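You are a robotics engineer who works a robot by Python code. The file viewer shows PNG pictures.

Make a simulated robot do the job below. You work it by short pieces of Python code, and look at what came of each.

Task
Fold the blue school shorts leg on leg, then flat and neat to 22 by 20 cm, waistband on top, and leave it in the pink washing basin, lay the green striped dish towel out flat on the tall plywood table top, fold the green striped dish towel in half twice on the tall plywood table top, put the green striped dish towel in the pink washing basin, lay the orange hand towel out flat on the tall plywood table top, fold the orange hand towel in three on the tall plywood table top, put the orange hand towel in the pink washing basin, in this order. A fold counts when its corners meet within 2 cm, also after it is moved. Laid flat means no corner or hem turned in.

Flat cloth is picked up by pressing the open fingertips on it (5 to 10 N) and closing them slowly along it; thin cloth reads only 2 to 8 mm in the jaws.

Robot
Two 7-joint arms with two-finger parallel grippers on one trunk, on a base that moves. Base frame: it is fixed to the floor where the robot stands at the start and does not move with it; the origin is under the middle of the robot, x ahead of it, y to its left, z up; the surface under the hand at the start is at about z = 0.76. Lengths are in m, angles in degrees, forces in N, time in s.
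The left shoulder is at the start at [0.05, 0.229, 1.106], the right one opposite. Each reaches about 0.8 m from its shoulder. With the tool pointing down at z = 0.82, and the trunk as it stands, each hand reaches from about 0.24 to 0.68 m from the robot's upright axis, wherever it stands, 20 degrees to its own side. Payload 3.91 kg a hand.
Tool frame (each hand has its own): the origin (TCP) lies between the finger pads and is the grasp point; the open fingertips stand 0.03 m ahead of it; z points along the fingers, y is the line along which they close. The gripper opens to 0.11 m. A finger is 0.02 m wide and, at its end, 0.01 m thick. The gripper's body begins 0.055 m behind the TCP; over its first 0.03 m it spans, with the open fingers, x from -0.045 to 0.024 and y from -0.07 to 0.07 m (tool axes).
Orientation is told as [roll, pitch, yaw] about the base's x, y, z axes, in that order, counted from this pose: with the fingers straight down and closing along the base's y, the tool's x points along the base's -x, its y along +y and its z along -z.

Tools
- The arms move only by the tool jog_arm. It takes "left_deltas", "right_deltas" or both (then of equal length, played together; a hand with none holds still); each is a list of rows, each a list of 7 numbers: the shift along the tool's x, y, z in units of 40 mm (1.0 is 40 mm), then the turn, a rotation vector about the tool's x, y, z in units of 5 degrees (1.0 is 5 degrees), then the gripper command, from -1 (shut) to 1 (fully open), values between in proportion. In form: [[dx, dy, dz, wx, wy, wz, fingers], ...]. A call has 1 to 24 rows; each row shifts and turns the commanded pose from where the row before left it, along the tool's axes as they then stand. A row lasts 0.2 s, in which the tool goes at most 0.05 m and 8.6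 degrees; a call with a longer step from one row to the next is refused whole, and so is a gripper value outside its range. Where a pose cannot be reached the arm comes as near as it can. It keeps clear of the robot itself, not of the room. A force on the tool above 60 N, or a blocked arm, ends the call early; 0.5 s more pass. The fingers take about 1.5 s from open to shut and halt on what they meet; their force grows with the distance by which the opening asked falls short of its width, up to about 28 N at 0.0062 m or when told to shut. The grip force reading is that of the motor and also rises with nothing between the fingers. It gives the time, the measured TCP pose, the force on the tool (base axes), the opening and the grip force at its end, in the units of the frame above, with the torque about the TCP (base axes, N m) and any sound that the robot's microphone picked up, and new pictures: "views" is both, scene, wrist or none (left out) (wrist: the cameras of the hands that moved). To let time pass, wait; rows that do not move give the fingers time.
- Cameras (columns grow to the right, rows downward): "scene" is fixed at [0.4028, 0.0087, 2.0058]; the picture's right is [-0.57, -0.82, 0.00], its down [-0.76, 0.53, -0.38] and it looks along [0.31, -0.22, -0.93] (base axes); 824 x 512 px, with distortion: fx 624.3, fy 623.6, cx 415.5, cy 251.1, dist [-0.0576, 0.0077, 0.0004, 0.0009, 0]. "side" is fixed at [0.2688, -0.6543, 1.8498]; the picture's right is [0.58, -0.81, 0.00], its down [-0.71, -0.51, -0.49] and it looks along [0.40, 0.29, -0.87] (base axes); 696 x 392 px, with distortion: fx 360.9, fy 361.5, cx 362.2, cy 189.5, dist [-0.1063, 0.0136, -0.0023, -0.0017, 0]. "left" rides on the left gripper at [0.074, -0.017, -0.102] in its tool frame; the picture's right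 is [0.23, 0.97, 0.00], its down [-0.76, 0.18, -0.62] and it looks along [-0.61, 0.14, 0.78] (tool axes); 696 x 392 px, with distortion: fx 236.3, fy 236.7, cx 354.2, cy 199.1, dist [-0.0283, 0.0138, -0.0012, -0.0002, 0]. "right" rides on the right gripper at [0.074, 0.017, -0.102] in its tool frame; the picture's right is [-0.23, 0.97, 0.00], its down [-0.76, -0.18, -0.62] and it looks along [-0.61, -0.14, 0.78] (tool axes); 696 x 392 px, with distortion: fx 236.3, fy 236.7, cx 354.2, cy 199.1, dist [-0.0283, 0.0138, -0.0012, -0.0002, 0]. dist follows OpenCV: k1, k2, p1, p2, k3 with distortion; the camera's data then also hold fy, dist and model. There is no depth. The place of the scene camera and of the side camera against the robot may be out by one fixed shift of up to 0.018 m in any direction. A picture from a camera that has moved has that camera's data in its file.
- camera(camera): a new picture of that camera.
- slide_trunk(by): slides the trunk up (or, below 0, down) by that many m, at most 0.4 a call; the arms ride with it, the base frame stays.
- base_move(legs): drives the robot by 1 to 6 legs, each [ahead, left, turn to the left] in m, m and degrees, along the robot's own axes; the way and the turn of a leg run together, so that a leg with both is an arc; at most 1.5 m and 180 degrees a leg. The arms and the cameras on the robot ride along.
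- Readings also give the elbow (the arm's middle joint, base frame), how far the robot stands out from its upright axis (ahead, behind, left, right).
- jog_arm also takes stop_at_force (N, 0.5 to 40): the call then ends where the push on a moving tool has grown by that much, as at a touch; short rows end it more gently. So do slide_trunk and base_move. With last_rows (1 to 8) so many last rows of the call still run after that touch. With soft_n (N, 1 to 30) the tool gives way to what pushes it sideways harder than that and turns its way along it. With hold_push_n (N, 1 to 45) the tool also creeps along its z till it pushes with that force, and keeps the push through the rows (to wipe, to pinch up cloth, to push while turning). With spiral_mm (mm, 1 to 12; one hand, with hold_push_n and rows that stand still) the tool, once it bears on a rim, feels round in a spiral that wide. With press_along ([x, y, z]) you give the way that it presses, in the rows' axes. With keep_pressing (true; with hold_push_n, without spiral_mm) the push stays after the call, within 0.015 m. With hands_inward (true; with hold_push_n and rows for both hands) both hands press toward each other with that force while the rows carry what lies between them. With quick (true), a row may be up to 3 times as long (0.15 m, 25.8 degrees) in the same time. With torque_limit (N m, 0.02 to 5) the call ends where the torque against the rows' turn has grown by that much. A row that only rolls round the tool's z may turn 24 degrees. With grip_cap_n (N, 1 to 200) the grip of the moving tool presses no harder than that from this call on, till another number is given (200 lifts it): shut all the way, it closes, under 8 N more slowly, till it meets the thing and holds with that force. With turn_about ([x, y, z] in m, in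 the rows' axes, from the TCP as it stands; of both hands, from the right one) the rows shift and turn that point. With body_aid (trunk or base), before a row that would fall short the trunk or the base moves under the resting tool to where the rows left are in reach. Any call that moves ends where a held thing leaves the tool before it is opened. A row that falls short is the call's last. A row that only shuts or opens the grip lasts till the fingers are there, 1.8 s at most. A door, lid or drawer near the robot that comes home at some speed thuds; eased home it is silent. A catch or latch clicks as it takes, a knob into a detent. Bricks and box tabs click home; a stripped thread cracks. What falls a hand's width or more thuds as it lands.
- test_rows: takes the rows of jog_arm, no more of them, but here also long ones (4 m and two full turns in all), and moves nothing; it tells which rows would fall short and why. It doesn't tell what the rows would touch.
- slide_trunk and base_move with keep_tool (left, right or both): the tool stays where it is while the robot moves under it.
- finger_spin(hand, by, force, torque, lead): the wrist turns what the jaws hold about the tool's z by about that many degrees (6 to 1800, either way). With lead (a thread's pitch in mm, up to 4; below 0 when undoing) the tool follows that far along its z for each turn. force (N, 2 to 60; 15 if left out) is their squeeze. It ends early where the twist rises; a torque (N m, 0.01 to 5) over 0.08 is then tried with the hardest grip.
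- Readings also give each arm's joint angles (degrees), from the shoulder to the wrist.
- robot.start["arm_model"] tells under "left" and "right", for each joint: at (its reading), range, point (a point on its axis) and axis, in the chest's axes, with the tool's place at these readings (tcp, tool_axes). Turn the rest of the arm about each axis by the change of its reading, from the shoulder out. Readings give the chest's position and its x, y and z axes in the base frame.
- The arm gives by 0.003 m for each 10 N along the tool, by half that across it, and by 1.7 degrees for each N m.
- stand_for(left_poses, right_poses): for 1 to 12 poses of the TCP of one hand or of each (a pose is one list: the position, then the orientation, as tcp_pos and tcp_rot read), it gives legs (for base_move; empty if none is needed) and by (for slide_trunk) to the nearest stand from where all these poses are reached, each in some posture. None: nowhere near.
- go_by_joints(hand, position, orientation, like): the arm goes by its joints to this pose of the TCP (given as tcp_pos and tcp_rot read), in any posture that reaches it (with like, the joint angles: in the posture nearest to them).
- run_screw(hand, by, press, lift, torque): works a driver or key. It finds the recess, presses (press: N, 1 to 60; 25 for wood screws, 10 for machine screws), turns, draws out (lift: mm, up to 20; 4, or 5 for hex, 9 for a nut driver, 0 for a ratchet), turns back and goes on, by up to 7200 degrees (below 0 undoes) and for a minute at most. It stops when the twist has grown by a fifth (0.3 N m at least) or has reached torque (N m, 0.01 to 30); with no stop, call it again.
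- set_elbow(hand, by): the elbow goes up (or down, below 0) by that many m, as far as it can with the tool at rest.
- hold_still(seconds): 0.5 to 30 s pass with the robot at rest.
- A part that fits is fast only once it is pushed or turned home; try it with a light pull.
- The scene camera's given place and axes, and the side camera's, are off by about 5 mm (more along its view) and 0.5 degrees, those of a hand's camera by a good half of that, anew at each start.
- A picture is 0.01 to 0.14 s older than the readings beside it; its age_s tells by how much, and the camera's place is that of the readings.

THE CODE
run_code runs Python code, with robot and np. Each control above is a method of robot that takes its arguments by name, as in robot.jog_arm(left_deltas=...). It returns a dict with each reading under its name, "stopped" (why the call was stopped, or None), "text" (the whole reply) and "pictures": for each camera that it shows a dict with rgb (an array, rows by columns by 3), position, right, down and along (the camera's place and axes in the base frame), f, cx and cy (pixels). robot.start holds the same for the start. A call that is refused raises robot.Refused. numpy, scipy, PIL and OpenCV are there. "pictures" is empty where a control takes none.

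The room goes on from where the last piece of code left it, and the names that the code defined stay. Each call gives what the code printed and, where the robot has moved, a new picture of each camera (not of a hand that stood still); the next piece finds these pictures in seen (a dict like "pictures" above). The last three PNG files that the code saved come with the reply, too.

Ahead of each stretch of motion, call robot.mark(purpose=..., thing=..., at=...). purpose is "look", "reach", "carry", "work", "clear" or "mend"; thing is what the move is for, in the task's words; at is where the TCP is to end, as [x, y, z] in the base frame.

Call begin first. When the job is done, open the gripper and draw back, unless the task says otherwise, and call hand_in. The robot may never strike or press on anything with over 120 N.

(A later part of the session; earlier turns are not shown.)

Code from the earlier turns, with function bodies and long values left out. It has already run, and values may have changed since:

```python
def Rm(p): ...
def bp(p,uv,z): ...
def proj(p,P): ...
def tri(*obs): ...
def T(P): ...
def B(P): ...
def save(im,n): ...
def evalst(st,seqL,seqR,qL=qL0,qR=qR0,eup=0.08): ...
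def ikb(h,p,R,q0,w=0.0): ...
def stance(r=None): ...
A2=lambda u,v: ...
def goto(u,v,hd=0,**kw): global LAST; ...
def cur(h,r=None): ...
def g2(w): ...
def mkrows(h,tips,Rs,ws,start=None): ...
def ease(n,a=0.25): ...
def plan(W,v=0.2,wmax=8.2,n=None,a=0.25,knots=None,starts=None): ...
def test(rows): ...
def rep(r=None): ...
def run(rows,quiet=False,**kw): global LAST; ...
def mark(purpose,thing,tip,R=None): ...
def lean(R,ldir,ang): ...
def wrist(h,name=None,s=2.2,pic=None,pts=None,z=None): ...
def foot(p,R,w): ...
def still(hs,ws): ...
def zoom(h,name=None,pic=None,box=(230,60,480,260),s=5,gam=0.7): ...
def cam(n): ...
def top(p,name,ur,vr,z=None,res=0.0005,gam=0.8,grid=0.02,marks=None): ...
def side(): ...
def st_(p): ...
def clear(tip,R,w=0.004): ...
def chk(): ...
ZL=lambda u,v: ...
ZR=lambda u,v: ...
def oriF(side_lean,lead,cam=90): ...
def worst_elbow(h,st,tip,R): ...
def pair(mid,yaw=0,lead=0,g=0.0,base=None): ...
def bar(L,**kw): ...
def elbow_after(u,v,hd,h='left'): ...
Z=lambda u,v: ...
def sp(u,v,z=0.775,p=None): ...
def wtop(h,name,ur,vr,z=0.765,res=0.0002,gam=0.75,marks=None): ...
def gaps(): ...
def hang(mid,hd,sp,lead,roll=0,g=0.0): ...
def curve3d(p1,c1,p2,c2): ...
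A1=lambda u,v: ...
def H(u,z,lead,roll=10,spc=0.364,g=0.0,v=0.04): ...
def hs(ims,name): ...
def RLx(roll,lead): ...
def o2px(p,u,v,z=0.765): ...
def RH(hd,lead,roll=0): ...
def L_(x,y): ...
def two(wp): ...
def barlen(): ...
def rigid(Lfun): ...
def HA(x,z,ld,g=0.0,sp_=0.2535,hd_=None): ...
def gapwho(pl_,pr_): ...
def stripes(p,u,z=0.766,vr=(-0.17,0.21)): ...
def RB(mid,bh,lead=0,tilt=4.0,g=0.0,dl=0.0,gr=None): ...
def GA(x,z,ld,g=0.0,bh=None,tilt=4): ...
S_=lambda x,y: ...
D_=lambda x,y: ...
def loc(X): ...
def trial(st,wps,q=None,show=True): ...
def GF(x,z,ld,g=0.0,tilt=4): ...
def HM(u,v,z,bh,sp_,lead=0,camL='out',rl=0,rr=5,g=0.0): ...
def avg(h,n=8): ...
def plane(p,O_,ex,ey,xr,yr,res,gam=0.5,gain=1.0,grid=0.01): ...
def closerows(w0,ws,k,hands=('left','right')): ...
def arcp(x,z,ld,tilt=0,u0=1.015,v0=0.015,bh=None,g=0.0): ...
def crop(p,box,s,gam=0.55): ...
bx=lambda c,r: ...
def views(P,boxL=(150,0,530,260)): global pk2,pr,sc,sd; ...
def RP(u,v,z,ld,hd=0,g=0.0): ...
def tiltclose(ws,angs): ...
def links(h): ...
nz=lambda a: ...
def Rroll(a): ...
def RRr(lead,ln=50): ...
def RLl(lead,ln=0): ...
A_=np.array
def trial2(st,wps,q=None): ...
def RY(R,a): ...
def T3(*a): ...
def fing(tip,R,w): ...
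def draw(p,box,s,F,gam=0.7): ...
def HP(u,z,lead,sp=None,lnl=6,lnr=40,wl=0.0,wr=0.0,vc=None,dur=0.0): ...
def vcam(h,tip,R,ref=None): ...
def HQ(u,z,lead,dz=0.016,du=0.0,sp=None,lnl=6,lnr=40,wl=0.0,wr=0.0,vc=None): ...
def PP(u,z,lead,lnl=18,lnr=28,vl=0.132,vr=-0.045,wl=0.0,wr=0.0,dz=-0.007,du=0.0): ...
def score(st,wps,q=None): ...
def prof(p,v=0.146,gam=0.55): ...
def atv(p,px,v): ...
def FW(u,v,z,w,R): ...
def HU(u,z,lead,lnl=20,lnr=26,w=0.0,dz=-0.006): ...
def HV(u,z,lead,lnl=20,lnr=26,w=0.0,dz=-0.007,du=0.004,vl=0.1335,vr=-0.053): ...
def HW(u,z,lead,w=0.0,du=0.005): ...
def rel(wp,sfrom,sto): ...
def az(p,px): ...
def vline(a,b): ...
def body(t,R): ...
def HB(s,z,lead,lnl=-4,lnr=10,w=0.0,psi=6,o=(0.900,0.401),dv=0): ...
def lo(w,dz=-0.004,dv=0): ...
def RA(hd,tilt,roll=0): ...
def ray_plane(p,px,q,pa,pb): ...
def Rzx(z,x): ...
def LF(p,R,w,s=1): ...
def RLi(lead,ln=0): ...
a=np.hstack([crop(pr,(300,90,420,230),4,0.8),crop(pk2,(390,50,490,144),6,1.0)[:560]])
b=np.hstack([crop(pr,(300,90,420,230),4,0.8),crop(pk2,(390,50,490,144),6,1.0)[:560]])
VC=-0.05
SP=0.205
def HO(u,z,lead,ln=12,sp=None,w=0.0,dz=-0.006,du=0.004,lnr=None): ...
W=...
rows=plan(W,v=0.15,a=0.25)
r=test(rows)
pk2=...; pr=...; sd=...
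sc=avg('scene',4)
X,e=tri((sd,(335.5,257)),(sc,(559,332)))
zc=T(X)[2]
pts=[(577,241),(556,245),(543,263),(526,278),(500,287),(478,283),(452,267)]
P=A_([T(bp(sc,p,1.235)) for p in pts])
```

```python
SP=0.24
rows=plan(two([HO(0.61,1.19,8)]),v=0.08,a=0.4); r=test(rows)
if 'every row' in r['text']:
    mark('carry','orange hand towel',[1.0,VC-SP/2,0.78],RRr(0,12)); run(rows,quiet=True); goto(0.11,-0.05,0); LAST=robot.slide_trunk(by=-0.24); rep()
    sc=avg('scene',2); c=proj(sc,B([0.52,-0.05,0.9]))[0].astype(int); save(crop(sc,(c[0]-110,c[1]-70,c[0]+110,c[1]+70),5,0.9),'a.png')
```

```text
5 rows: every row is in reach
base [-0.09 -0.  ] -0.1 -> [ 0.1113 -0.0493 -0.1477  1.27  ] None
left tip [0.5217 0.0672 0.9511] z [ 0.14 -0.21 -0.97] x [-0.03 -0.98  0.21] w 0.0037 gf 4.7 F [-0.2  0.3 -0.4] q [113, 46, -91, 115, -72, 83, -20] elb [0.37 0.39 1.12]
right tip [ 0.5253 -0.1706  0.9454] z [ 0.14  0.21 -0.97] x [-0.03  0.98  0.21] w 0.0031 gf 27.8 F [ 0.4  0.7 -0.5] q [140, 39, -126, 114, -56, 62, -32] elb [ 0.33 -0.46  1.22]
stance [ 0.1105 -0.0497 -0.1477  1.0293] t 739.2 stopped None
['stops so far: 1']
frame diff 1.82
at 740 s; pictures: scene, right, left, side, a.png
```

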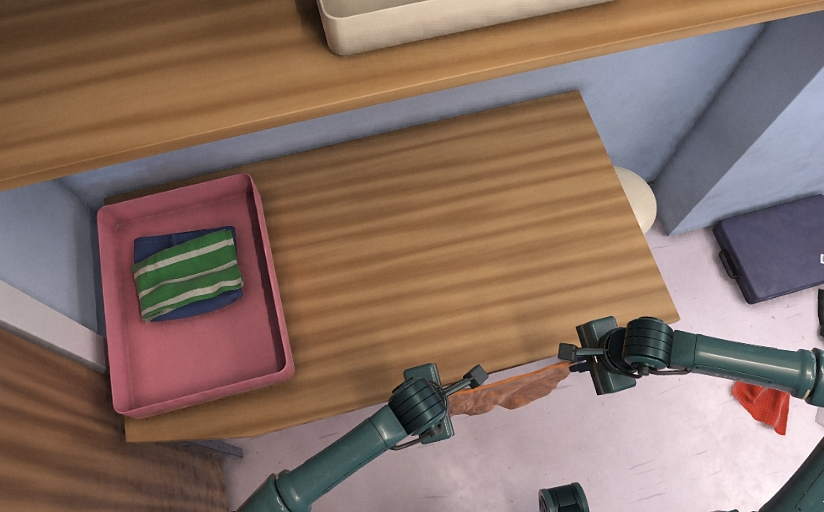

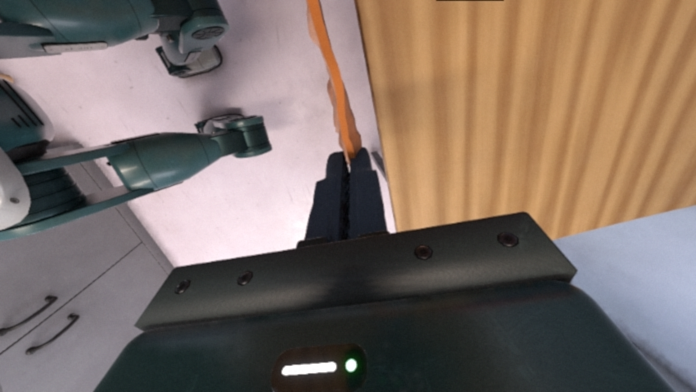

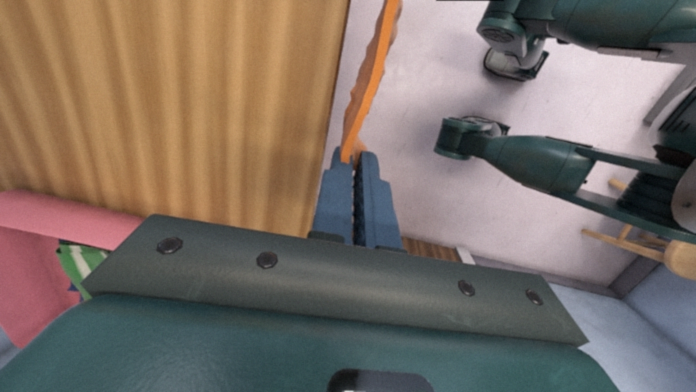

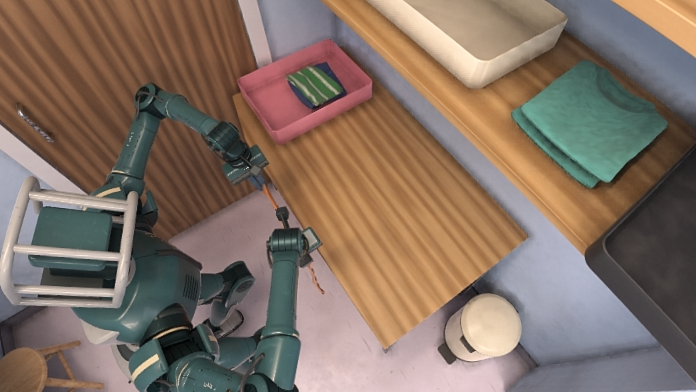

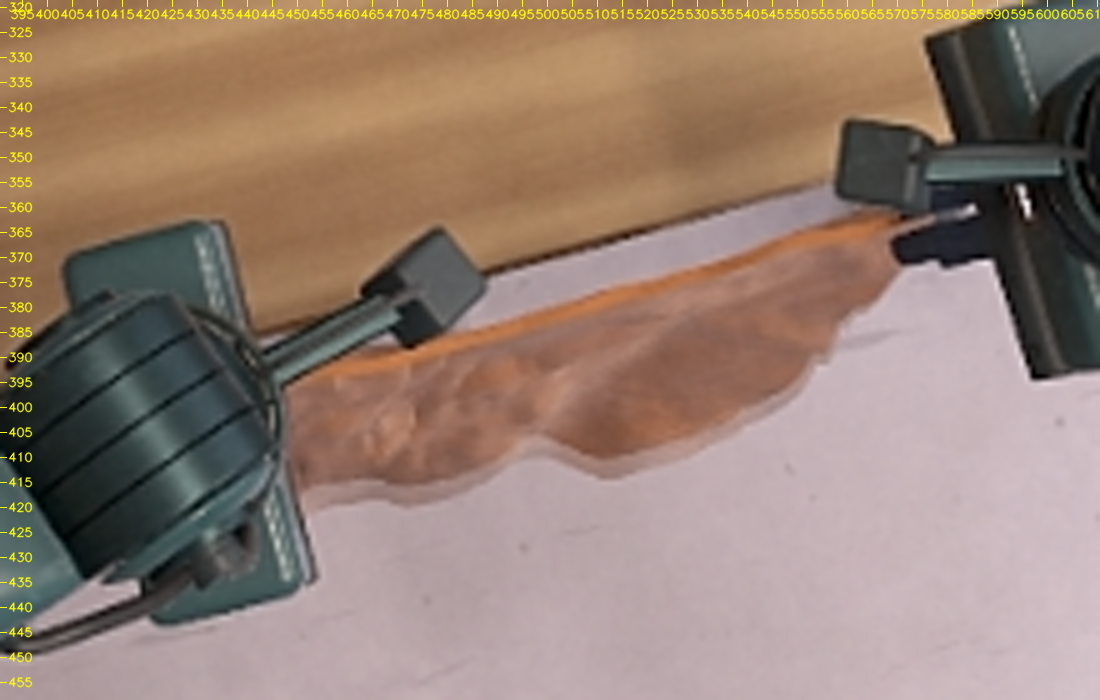

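```python
SP=0.24
rows=plan(two([HO(0.575,0.87,5),HO(0.64,0.812,0),HO(0.715,0.797,-4)]),v=0.13,a=0.25); gaps(); chk(); r=test(rows)
if 'every row' in r['text']:
    mark('work','orange hand towel',[1.0,VC-SP/2,0.78],RRr(0,12)); run(rows,quiet=True); goto(0.37,-0.05,0); rep()
    sc=avg('scene',3); top(sc,'a.png',(0.53,1.05),(-0.26,0.16),res=0.0006)
```

```text
gap min 0.088 ik err 0.0 end q [ 91.  17. -97.  48. -73.  83. -60.] [  99.   13. -122.   46.  -49.   75.  -66.]
left body over table 0.106 to basin 0.166 top 1.206
right body over table 0.1 to basin 0.424 top 1.2
12 rows: every row is in reach
base [ 0.26 -0.  ] 0.1 -> [ 0.3771 -0.0493  0.2184  1.0303] None
left tip [0.9806 0.0746 0.7959] z [-0.06 -0.21 -0.98] x [ 0.02 -0.98  0.21] w 0.0037 gf 5.6 F [-0.2 -0.8 -0.6] q [91, 18, -97, 49, -73, 83, -60] elb [0.73 0.26 1.03]
right tip [ 0.9856 -0.1665  0.7886] z [-0.07  0.2  -0.98] x [0.01 0.98 0.2 ] w 0.0031 gf 28.3 F [ 0.4  1.1 -1.2] q [98, 13, -119, 45, -52, 76, -66] elb [ 0.73 -0.33  1.06]
stance [ 0.3771 -0.0493  0.2184  1.0303] t 746.3 stopped None
['stops so far: 1']
frame diff 1.62
at 746 s; pictures: scene, right, left, side, a.png
```

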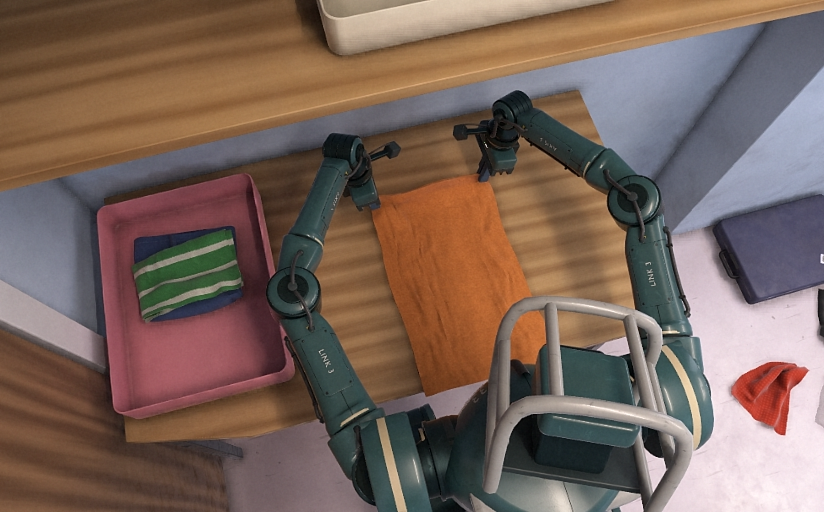

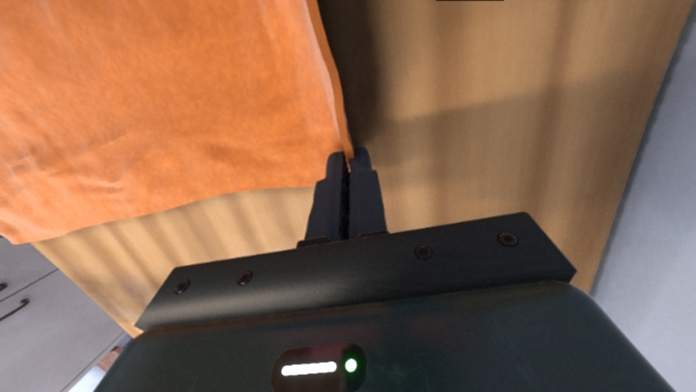

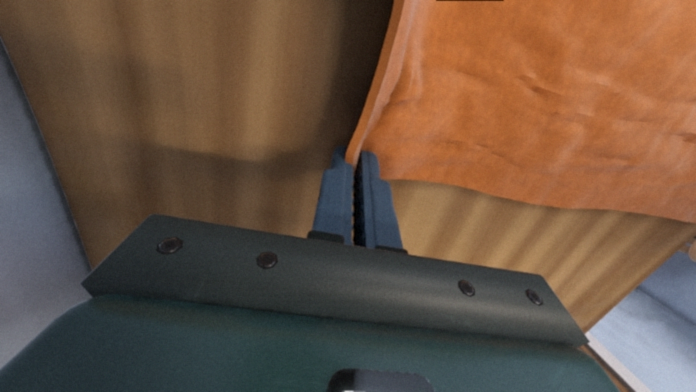

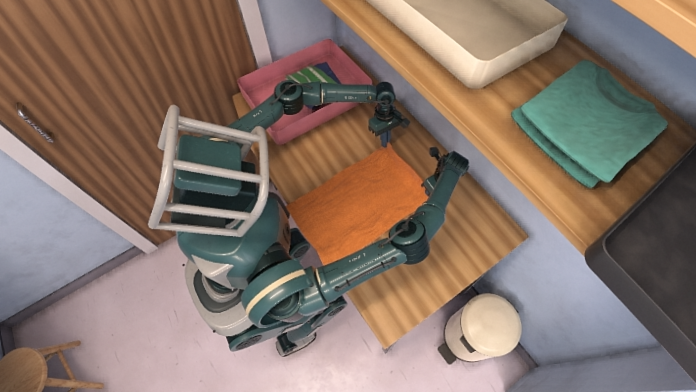

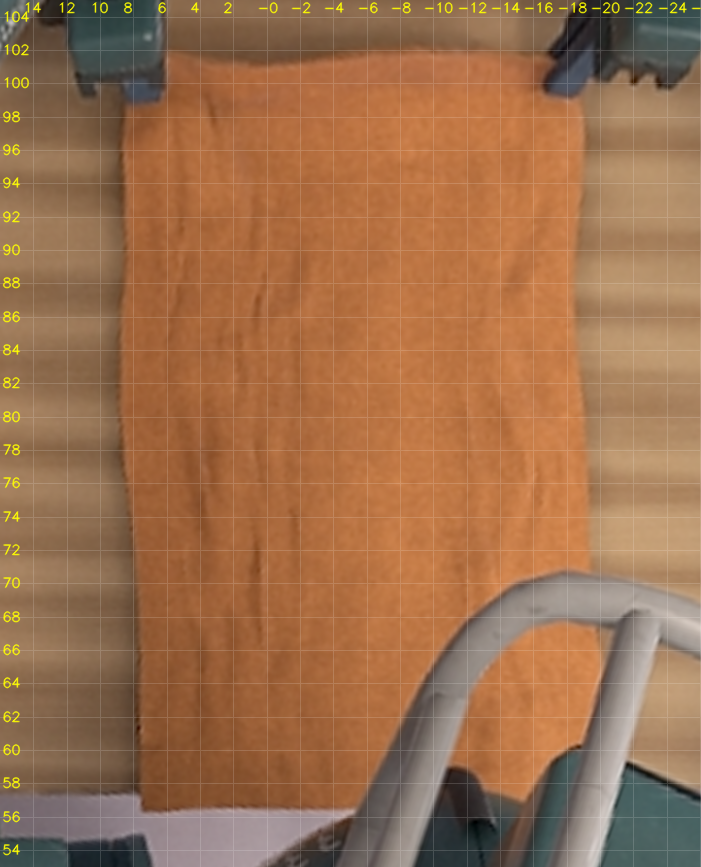

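```python
VC=-0.046; SP=0.241
rows=plan(two([HO(1.0,0.788,-3,dz=-0.007),HO(1.012,0.778,0,dz=-0.007)]),v=0.06,a=0.2); r=test(rows)
WPS=[HO(1.014,0.779,1,w=0.016,dz=-0.007),HO(1.033,0.778,7,w=0.026,dz=-0.007),HO(1.055,0.786,14,w=0.036,dz=-0.007),HO(1.05,0.82,22,w=0.05,dz=-0.007),HO(0.98,0.86,22,w=0.06,dz=-0.007)]
trial2(stance()[0],WPS)
if 'every row' in r['text']:
    run(rows,stop_at_force=6); sc=avg('scene',3); top(sc,'a.png',(0.53,1.09),(-0.26,0.16),res=0.0006)
    rows=plan(two(WPS),v=0.09,a=0.1,knots=[0,0.16,0.36,0.55,0.72,1],n=16); r=test(rows)
```

```text
4 rows: every row is in reach
[ 1.02 -0.05  0.78] err 0.0 0.0 [ 89  13 -97  39 -75  79 -66] [  94   10 -118   37  -54   72  -70] gap 0.09 [array([0.73, 0.23, 1.02]), array([ 0.74, -0.31,  1.04])]
[ 1.03 -0.05  0.77] err 0.0 0.0 [ 89  14 -97  41 -77  73 -66] [  95   11 -119   39  -56   65  -69] gap 0.09 [array([0.73, 0.24, 1.02]), array([ 0.74, -0.32,  1.05])]
[ 1.06 -0.05  0.78] err 0.0 0.0 [ 89  15 -98  44 -80  66 -65] [  96   12 -120   42  -59   58  -68] gap 0.09 [array([0.73, 0.24, 1.02]), array([ 0.73, -0.32,  1.05])]
[ 1.05 -0.05  0.82] err 0.0 0.0 [ 93  23 -99  61 -87  60 -54] [ 104   18 -123   59  -65   48  -58] gap 0.09 [array([0.72, 0.28, 1.04]), array([ 0.72, -0.36,  1.09])]
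[ 0.98 -0.05  0.86] err 0.0 0.0 [ 100   34 -100   85  -91   63  -40] [ 117   26 -128   84  -71   46  -43] gap 0.09 [array([0.69, 0.34, 1.07]), array([ 0.69, -0.4 ,  1.15])]
left tip [1.0127 0.0747 0.7787] z [ 0.   -0.21 -0.98] x [-0.   -0.98  0.21] w 0.0037 gf 5.5 F [-0.6 -0.1 -0.1] q [89, 13, -97, 38, -74, 80, -66] elb [0.73 0.23 1.02]
right tip [ 1.0151 -0.1657  0.7709] z [-0.    0.21 -0.98] x [0.   0.98 0.21] w 0.0031 gf 27.7 F [-0.2  0.8  0.6] q [94, 10, -118, 36, -54, 73, -70] elb [ 0.74 -0.31  1.04]
stance [ 0.3775 -0.0493  0.2184  1.0303] t 749.1 stopped None
["left joints allow a turn about the tool's z of: [100.0, -240.0]", "right joints allow a turn about the tool's z of: [250.0, -100.0]", 'stops so far: 1']
frame diff 1.62
16 rows: every row is in reach
at 749 s; pictures: scene, right, left, side, a.png
```

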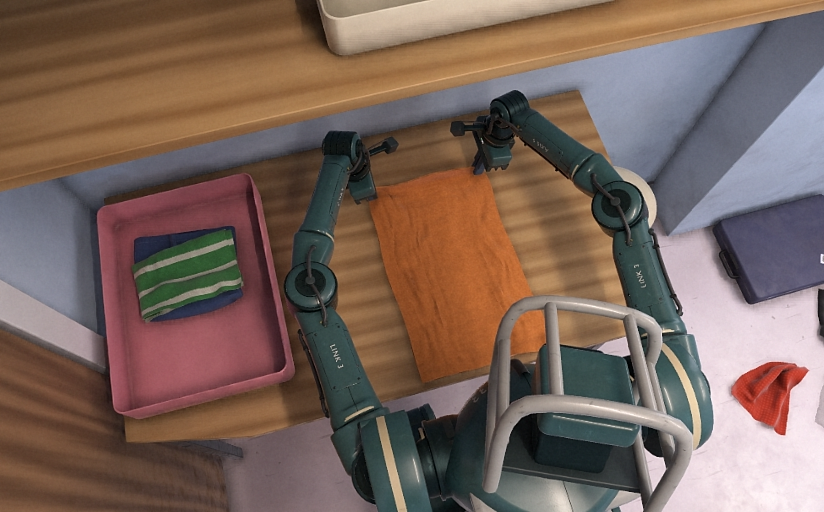

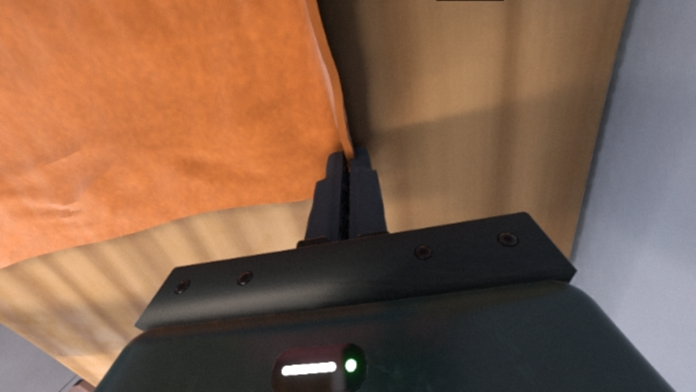

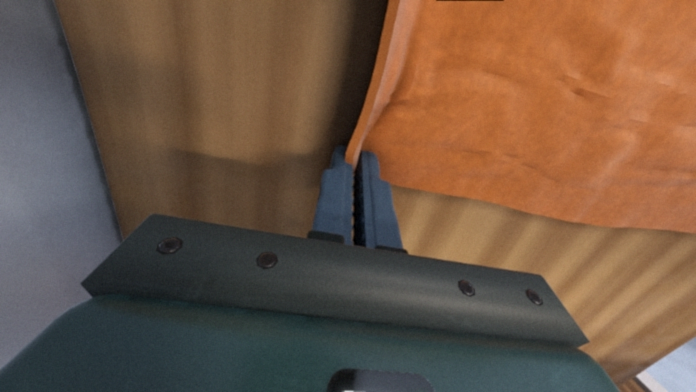

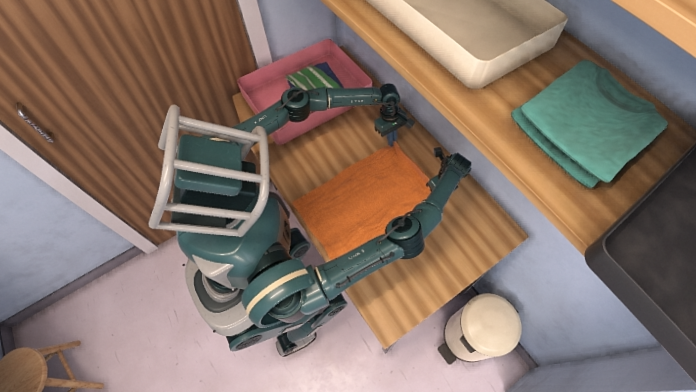

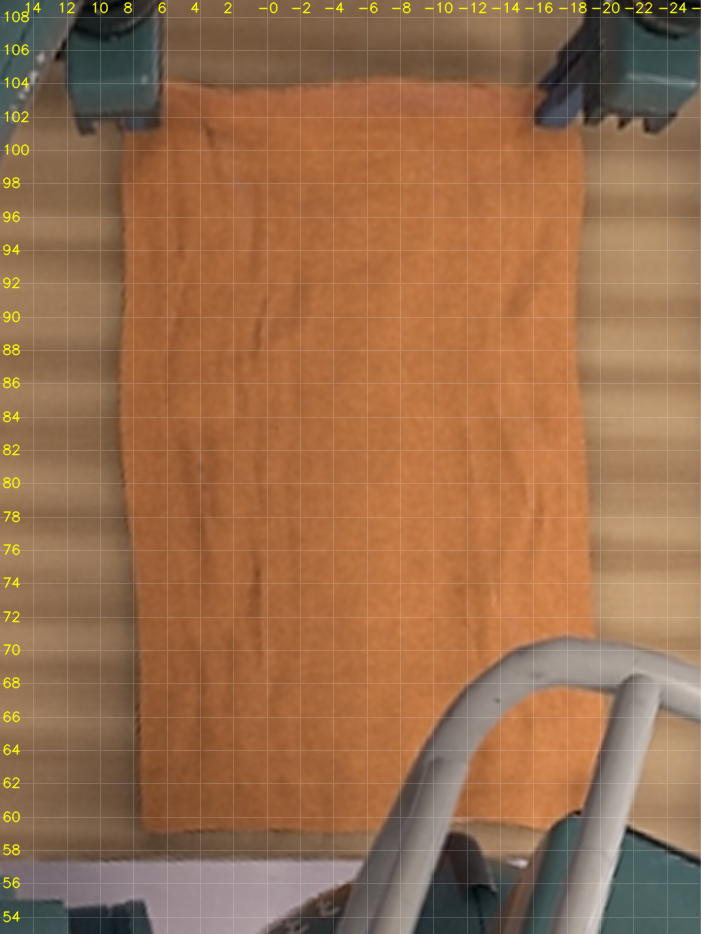

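```python
mark('clear','orange hand towel',WPS[-1][1][0],WPS[-1][1][1]); run(rows); PL_A=avg('left',3); PR_A=avg('right',2)
sc=avg('scene',3); top(sc,'a.png',(0.90,1.10),(-0.24,0.14),res=0.0004)
```

```text
left tip [0.9799 0.0743 0.8595] z [ 0.37 -0.21 -0.91] x [-0.08 -0.98  0.19] w 0.0585 gf 0.1 F [-1.   1.5  0.2] q [100, 34, -100, 85, -91, 63, -40] elb [0.69 0.34 1.07]
right tip [ 0.9837 -0.1662  0.8535] z [ 0.37  0.21 -0.91] x [-0.08  0.98  0.19] w 0.0592 gf 0.0 F [0.3 0.  1.6] q [116, 27, -127, 84, -72, 47, -42] elb [ 0.69 -0.4   1.14]
stance [ 0.3775 -0.0493  0.2238  1.0298] t 753.0 stopped None
["left joints allow a turn about the tool's z of: [130.0, -210.0]", "right joints allow a turn about the tool's z of: [220.0, -130.0]", 'stops so far: 1']
frame diff 11.12
frame diff 9.69
frame diff 1.63
at 753 s; pictures: scene, right, left, side, a.png
```

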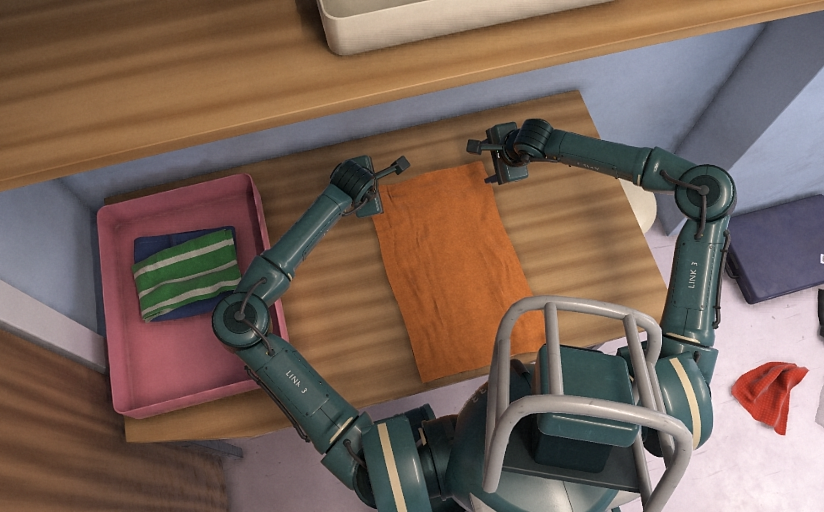

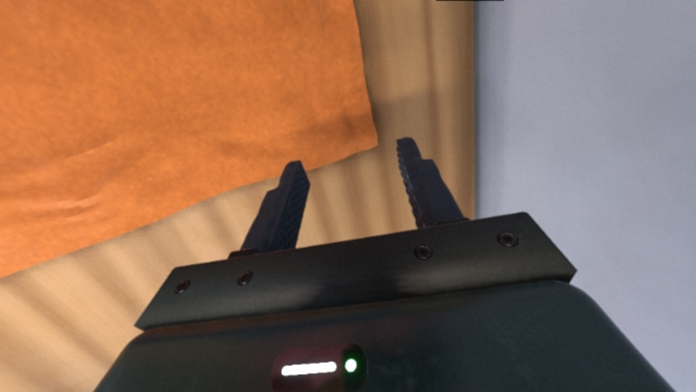

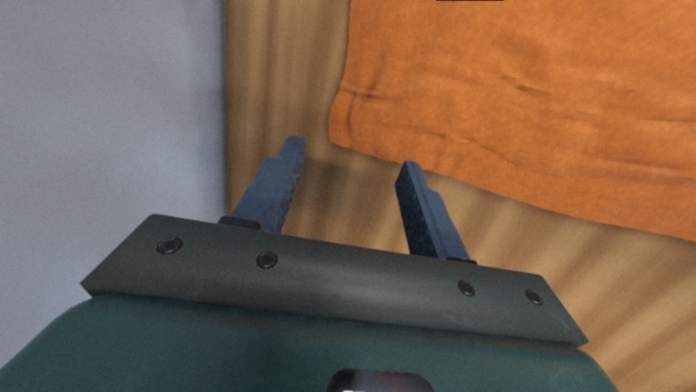

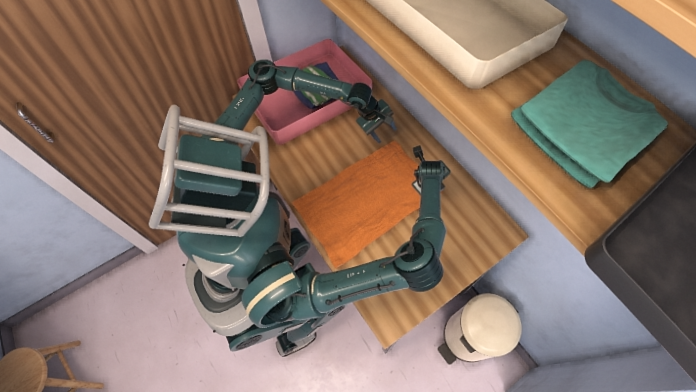

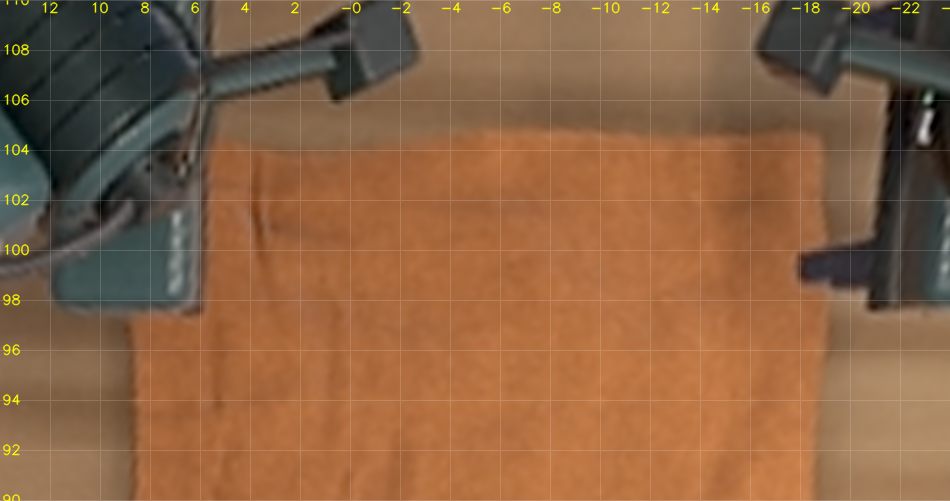

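```python
mark('reach','orange hand towel',[0.64,-0.17,0.765],RRr(10,10))
goto(0.07,-0.06,0); LAST=robot.slide_trunk(by=0.88-stance()[0][3],keep_tool='both'); rep()
SF=sc=avg('scene',4); top(sc,'a.png',(0.55,1.09),(-0.26,0.14),res=0.0005); sd=avg('side',3); save(crop(sd,(280,125,450,280),6,0.9),'b.png')
```

```text
base [-0.308 -0.01 ] -0.2 -> [ 0.0643 -0.0596 -0.2946  1.0295] None
left tip [0.667  0.0587 0.8613] z [ 0.36 -0.22 -0.91] x [-0.09 -0.98  0.2 ] w 0.0585 gf 0.0 F [-0.5  1.4  0.2] q [113, 30, -93, 75, -80, 79, -47] elb [0.37 0.31 0.99]
right tip [ 0.6695 -0.1818  0.8547] z [ 0.37  0.21 -0.91] x [-0.07  0.98  0.19] w 0.0592 gf 0.1 F [ 0.1 -0.4  1.3] q [127, 25, -119, 74, -60, 65, -51] elb [ 0.35 -0.41  1.05]
stance [ 0.0639 -0.0595 -0.2946  0.8808] t 758.1 stopped None
['stops so far: 1']
frame diff 1.62
frame diff 0.81
at 758 s; pictures: scene, right, left, side, a.png, b.png
```

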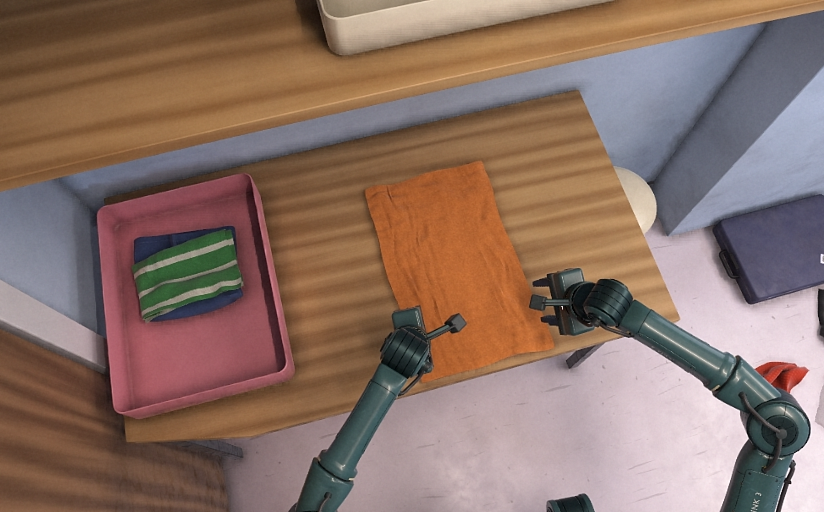

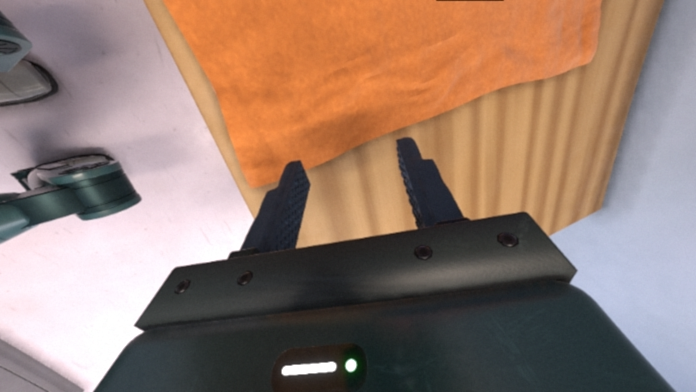

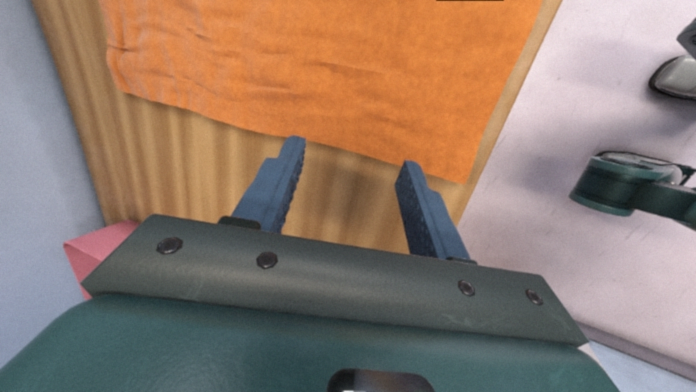

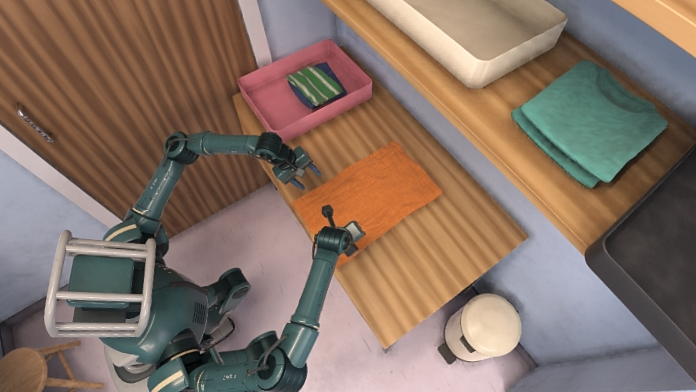

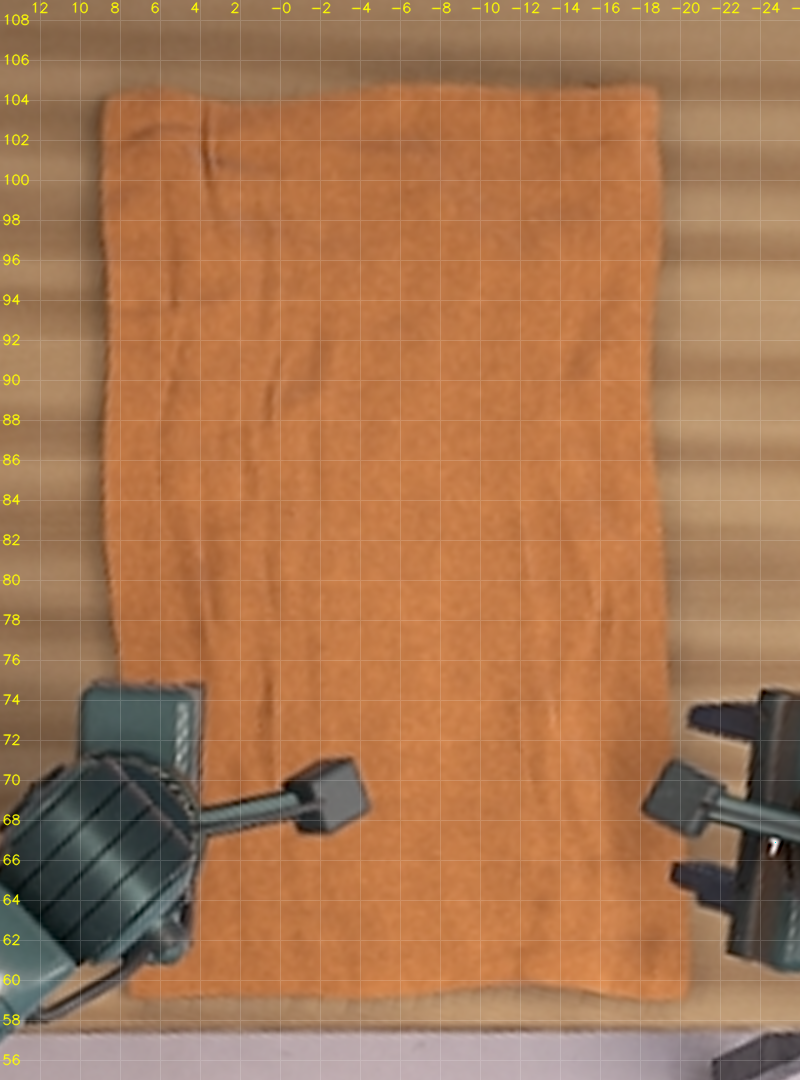

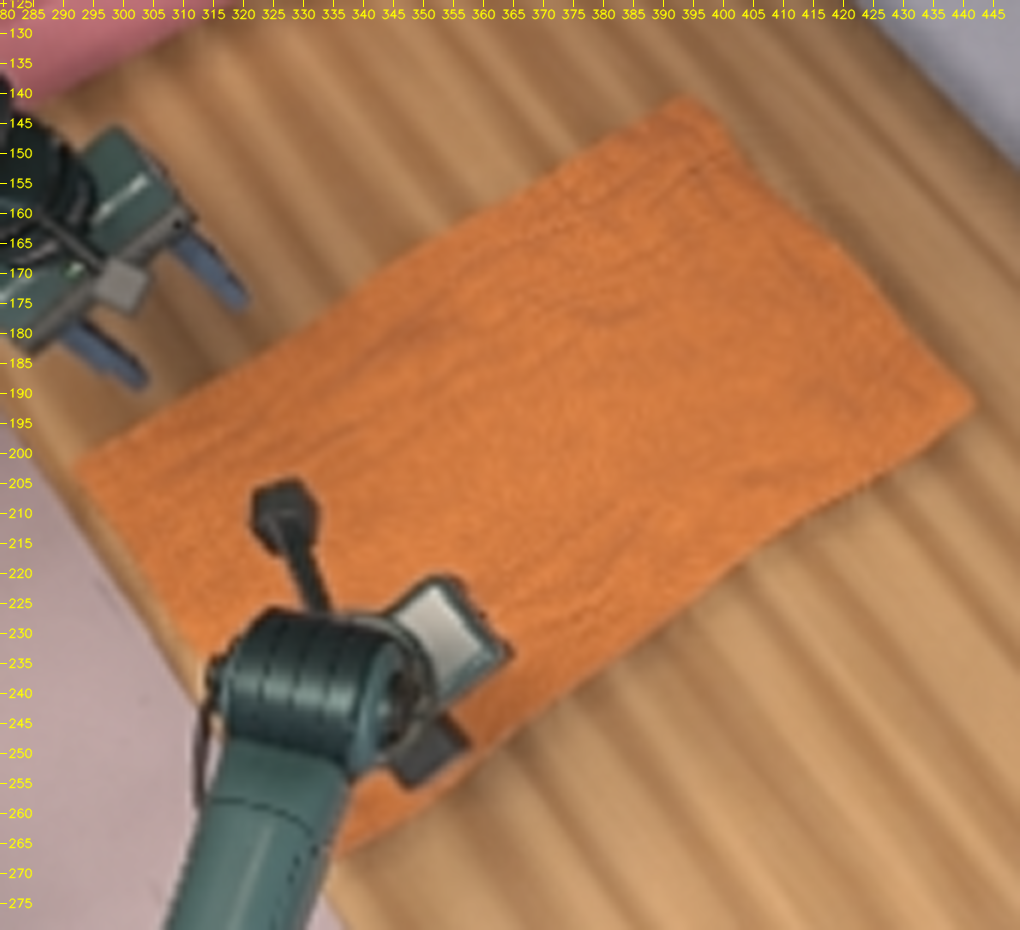

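```python
def NF(u,v,z,R,w):
    y=R[:,1]*np.sign(R[0,1]); return (A_([u,v,z])+y*w/2,R,w)
Rl,Rr=RLi(12,6),RRr(12,6)
W={'left':[NF(0.645,0.04,0.80,RLi(15,8),0.06),NF(0.648,0.038,0.774,Rl,0.06)],'right':[NF(0.648,-0.172,0.793,RRr(15,8),0.06),NF(0.651,-0.170,0.767,Rr,0.06)]}
rows=plan(W,v=0.1,a=0.3); gaps(); r=test(rows)
if 'every row' in r['text']:
    run(rows,stop_at_force=5)
    tl,_=cur('left'); tr_,_=cur('right')
    s=np.r_[0,0,0,0,0,ease(8,0.3)]
    rows={'left':mkrows('left',A_([tl+[-0.039*x,0,0] for x in s]),A_([Rl]*len(s)),[0.06]*len(s)),'right':mkrows('right',A_([tr_+[-0.039*x,0,0] for x in s]),A_([Rr]*len(s)),[0.06]*len(s))}
    mark('work','orange hand towel',tr_+[-0.039,0,0],Rr)
    run({h:rw[:5] for h,rw in rows.items()},hold_push_n=5,keep_pressing=True)
```

```text
gap min 0.026 ik err 0.0 end q [106.  20. -98.  63. -79.  82. -47.] [ 117.   16. -121.   63.  -59.   70.  -53.]
5 rows: every row is in reach
left tip [0.6781 0.0388 0.7785] z [ 0.21 -0.11 -0.97] x [-0.02 -0.99  0.1 ] w 0.0585 gf 0.0 F [-0.4  1.2 -0.2] q [106, 20, -97, 64, -80, 82, -46] elb [0.4  0.25 0.96]
right tip [ 0.6811 -0.1707  0.7724] z [ 0.21  0.1  -0.97] x [-0.02  0.99  0.1 ] w 0.0592 gf 0.1 F [0.2 0.2 0.4] q [117, 16, -121, 63, -60, 70, -53] elb [ 0.39 -0.36  1.01]
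stance [ 0.064  -0.0596 -0.2946  0.8809] t 762.6 stopped None
["left joints allow a turn about the tool's z of: [120.0, -220.0]", "right joints allow a turn about the tool's z of: [230.0, -120.0]", 'stops so far: 1']
left tip [0.6792 0.0382 0.7757] z [ 0.21 -0.1  -0.97] x [-0.03 -1.    0.09] w 0.0609 gf 0.1 F [0.5 1.6 5.4] q [106, 19, -97, 63, -80, 82, -47] elb [0.4  0.25 0.96]
right tip [ 0.6823 -0.1697  0.7681] z [ 0.2   0.11 -0.97] x [-0.02  0.99  0.1 ] w 0.0592 gf 0.1 F [-1.   0.4  4.4] q [116, 16, -120, 62, -59, 71, -54] elb [ 0.39 -0.36  1.  ]
stance [ 0.0635 -0.0596 -0.2946  0.8809] t 764.3 stopped None
["left joints allow a turn about the tool's z of: [120.0, -220.0]", "right joints allow a turn about the tool's z of: [230.0, -120.0]", 'stops so far: 1']
at 764 s; pictures: scene, right, left, side
```

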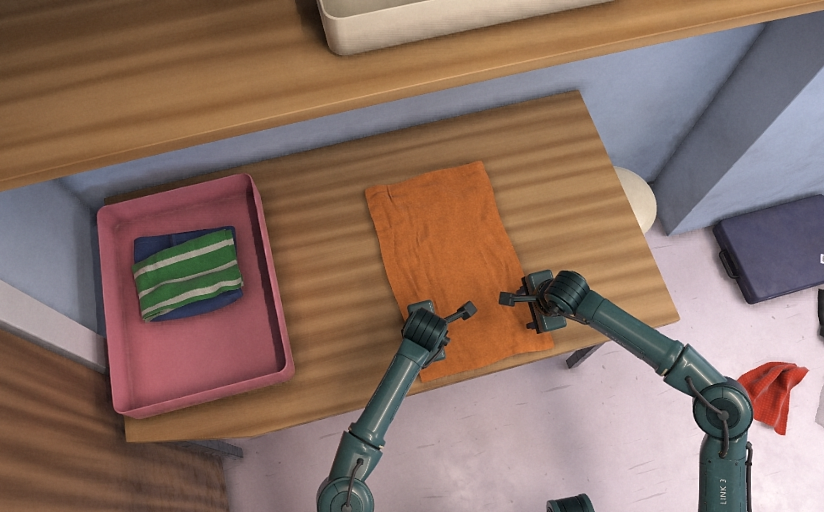

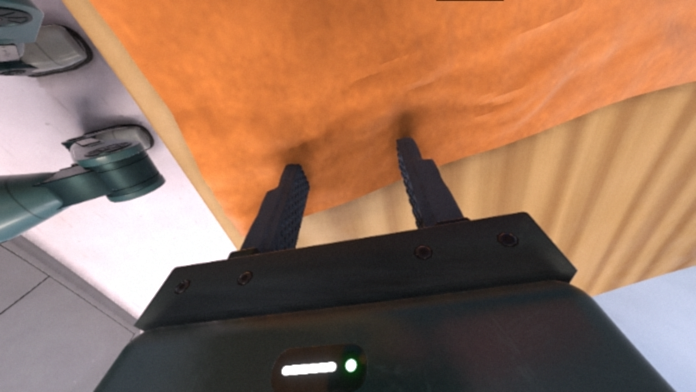

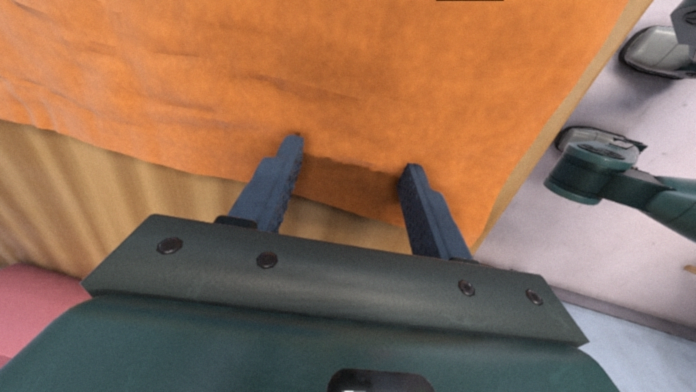

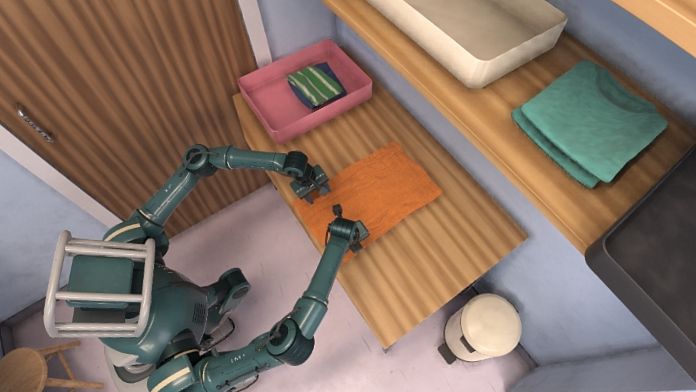

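```python
run({h:rw[5:] for h,rw in rows.items()},hold_push_n=5,quiet=True); print(cur('left')[0],cur('right')[0],LAST['stopped'])
RGi=RLi(58,15); RGo=RRr(58,15)
tl,_=cur('left'); tr_,_=cur('right')
W={'left':[(tl+[-0.003,0,0.015],Rl,0.06),(A_([0.585,0.052,0.815]),RLi(35,12),0.064),(A_([0.545,0.060,0.80]),RLi(50,14),0.068),(A_([0.543,0.061,0.762]),RGi,0.07)],
   'right':[(tr_+[-0.003,0,0.015],Rr,0.06),(A_([0.588,-0.182,0.808]),RRr(35,12),0.064),(A_([0.548,-0.188,0.793]),RRr(50,14),0.068),(A_([0.546,-0.189,0.755]),RGo,0.07)]}
rows=plan(W,v=0.12,a=0.2); gaps(); r=test(rows)
sc=avg('scene',2); top(sc,'c.png',(0.53,0.70),(-0.24,0.12),res=0.0004)
low=[(t-R[:,1]*np.sign(R[0,1])*w/2).round(3) for t,R,w in zip(*plan.tr['left'])]; print(low)
```

```text
[0.6406 0.0379 0.7756] [ 0.6452 -0.1691  0.7681] None
gap min 0.025 ik err 0.0 end q [  98.   55. -100.  139. -148.   66.    1.] [ 118.   51. -124.  138. -152.   57.   14.]
10 rows: every row is in reach
frame diff 1.63
[array([0.61 , 0.038, 0.778]), array([0.604, 0.039, 0.788]), array([0.592, 0.042, 0.794]), array([0.576, 0.047, 0.797]), array([0.56 , 0.052, 0.797]), array([0.541, 0.056, 0.79 ]), array([0.525, 0.059, 0.778]), array([0.523, 0.061, 0.764]), array([0.524, 0.061, 0.743]), array([0.524, 0.061, 0.732])]
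at 766 s; pictures: scene, right, left, side, c.png
```

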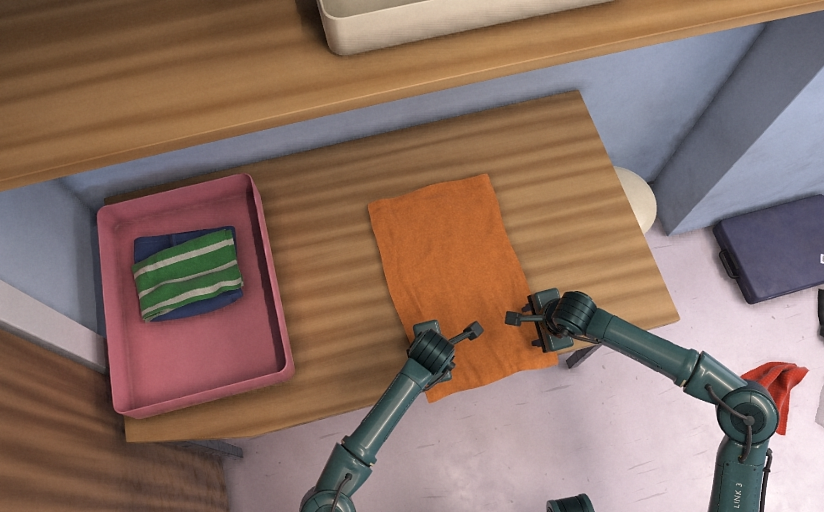

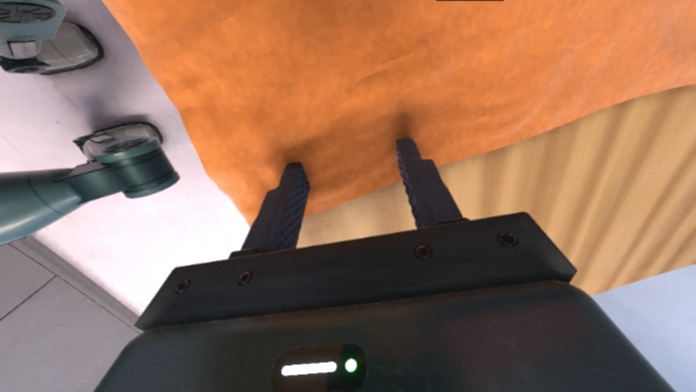

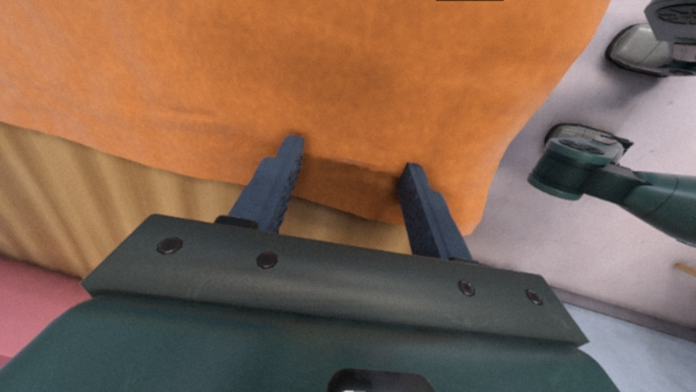

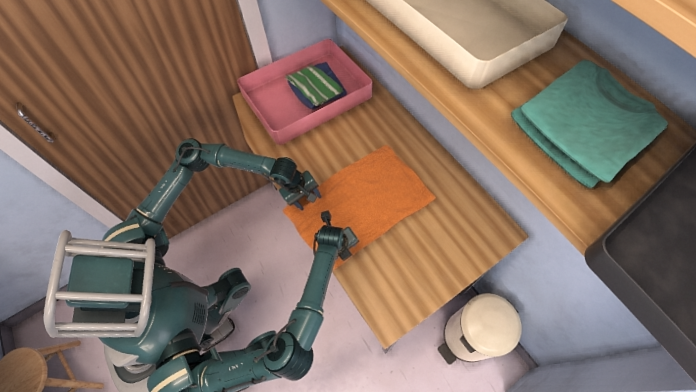

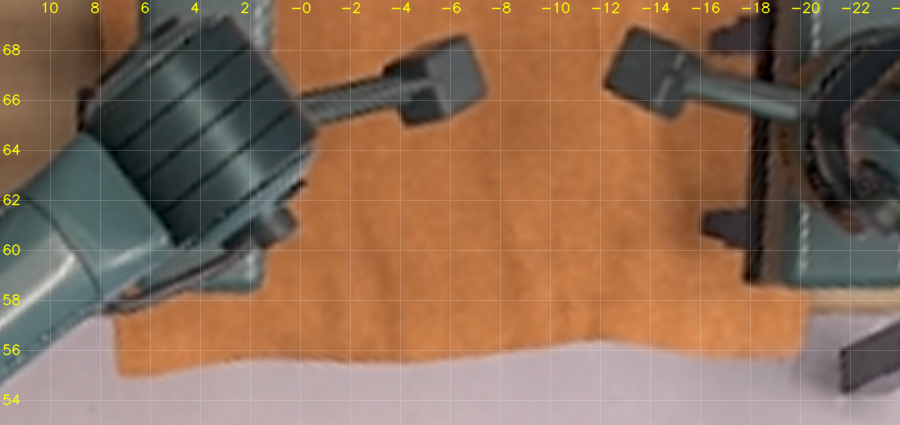

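```python
mark('reach','orange hand towel',[0.574,-0.189,0.763],RGo); run(rows); PL_B=pk2=avg('left',5); PR_B=pr=avg('right',3); SC_B=sc=avg('scene',4)
hs([crop(pk2,(290,100,430,230),5,0.7),crop(pr,(290,100,430,230),5,0.8)],'a.png'); top(sc,'c.png',(0.53,1.03),(-0.24,0.12),res=0.0005)
```

```text
left tip [0.5424 0.0615 0.7577] z [ 0.82 -0.26 -0.51] x [-0.22 -0.97  0.14] w 0.07 gf 0.0 F [-1.3  2.4  0.7] q [102, 55, -105, 139, -149, 65, 4] elb [0.31 0.41 0.92]
right tip [ 0.5449 -0.1895  0.7512] z [ 0.82  0.25 -0.52] x [-0.21  0.97  0.13] w 0.0707 gf 0.2 F [-0.6 -1.4  4.3] q [117, 51, -123, 138, -152, 59, 14] elb [ 0.3  -0.52  0.96]
stance [ 0.064  -0.0596 -0.2946  0.8807] t 768.9 stopped None
["left joints allow a turn about the tool's z of: [210.0, -230.0]", "right joints allow a turn about the tool's z of: [230.0, -210.0]", 'stops so far: 1']
frame diff 3.4
frame diff 13.15
frame diff 1.62
at 769 s; pictures: scene, right, left, side, a.png, c.png
```

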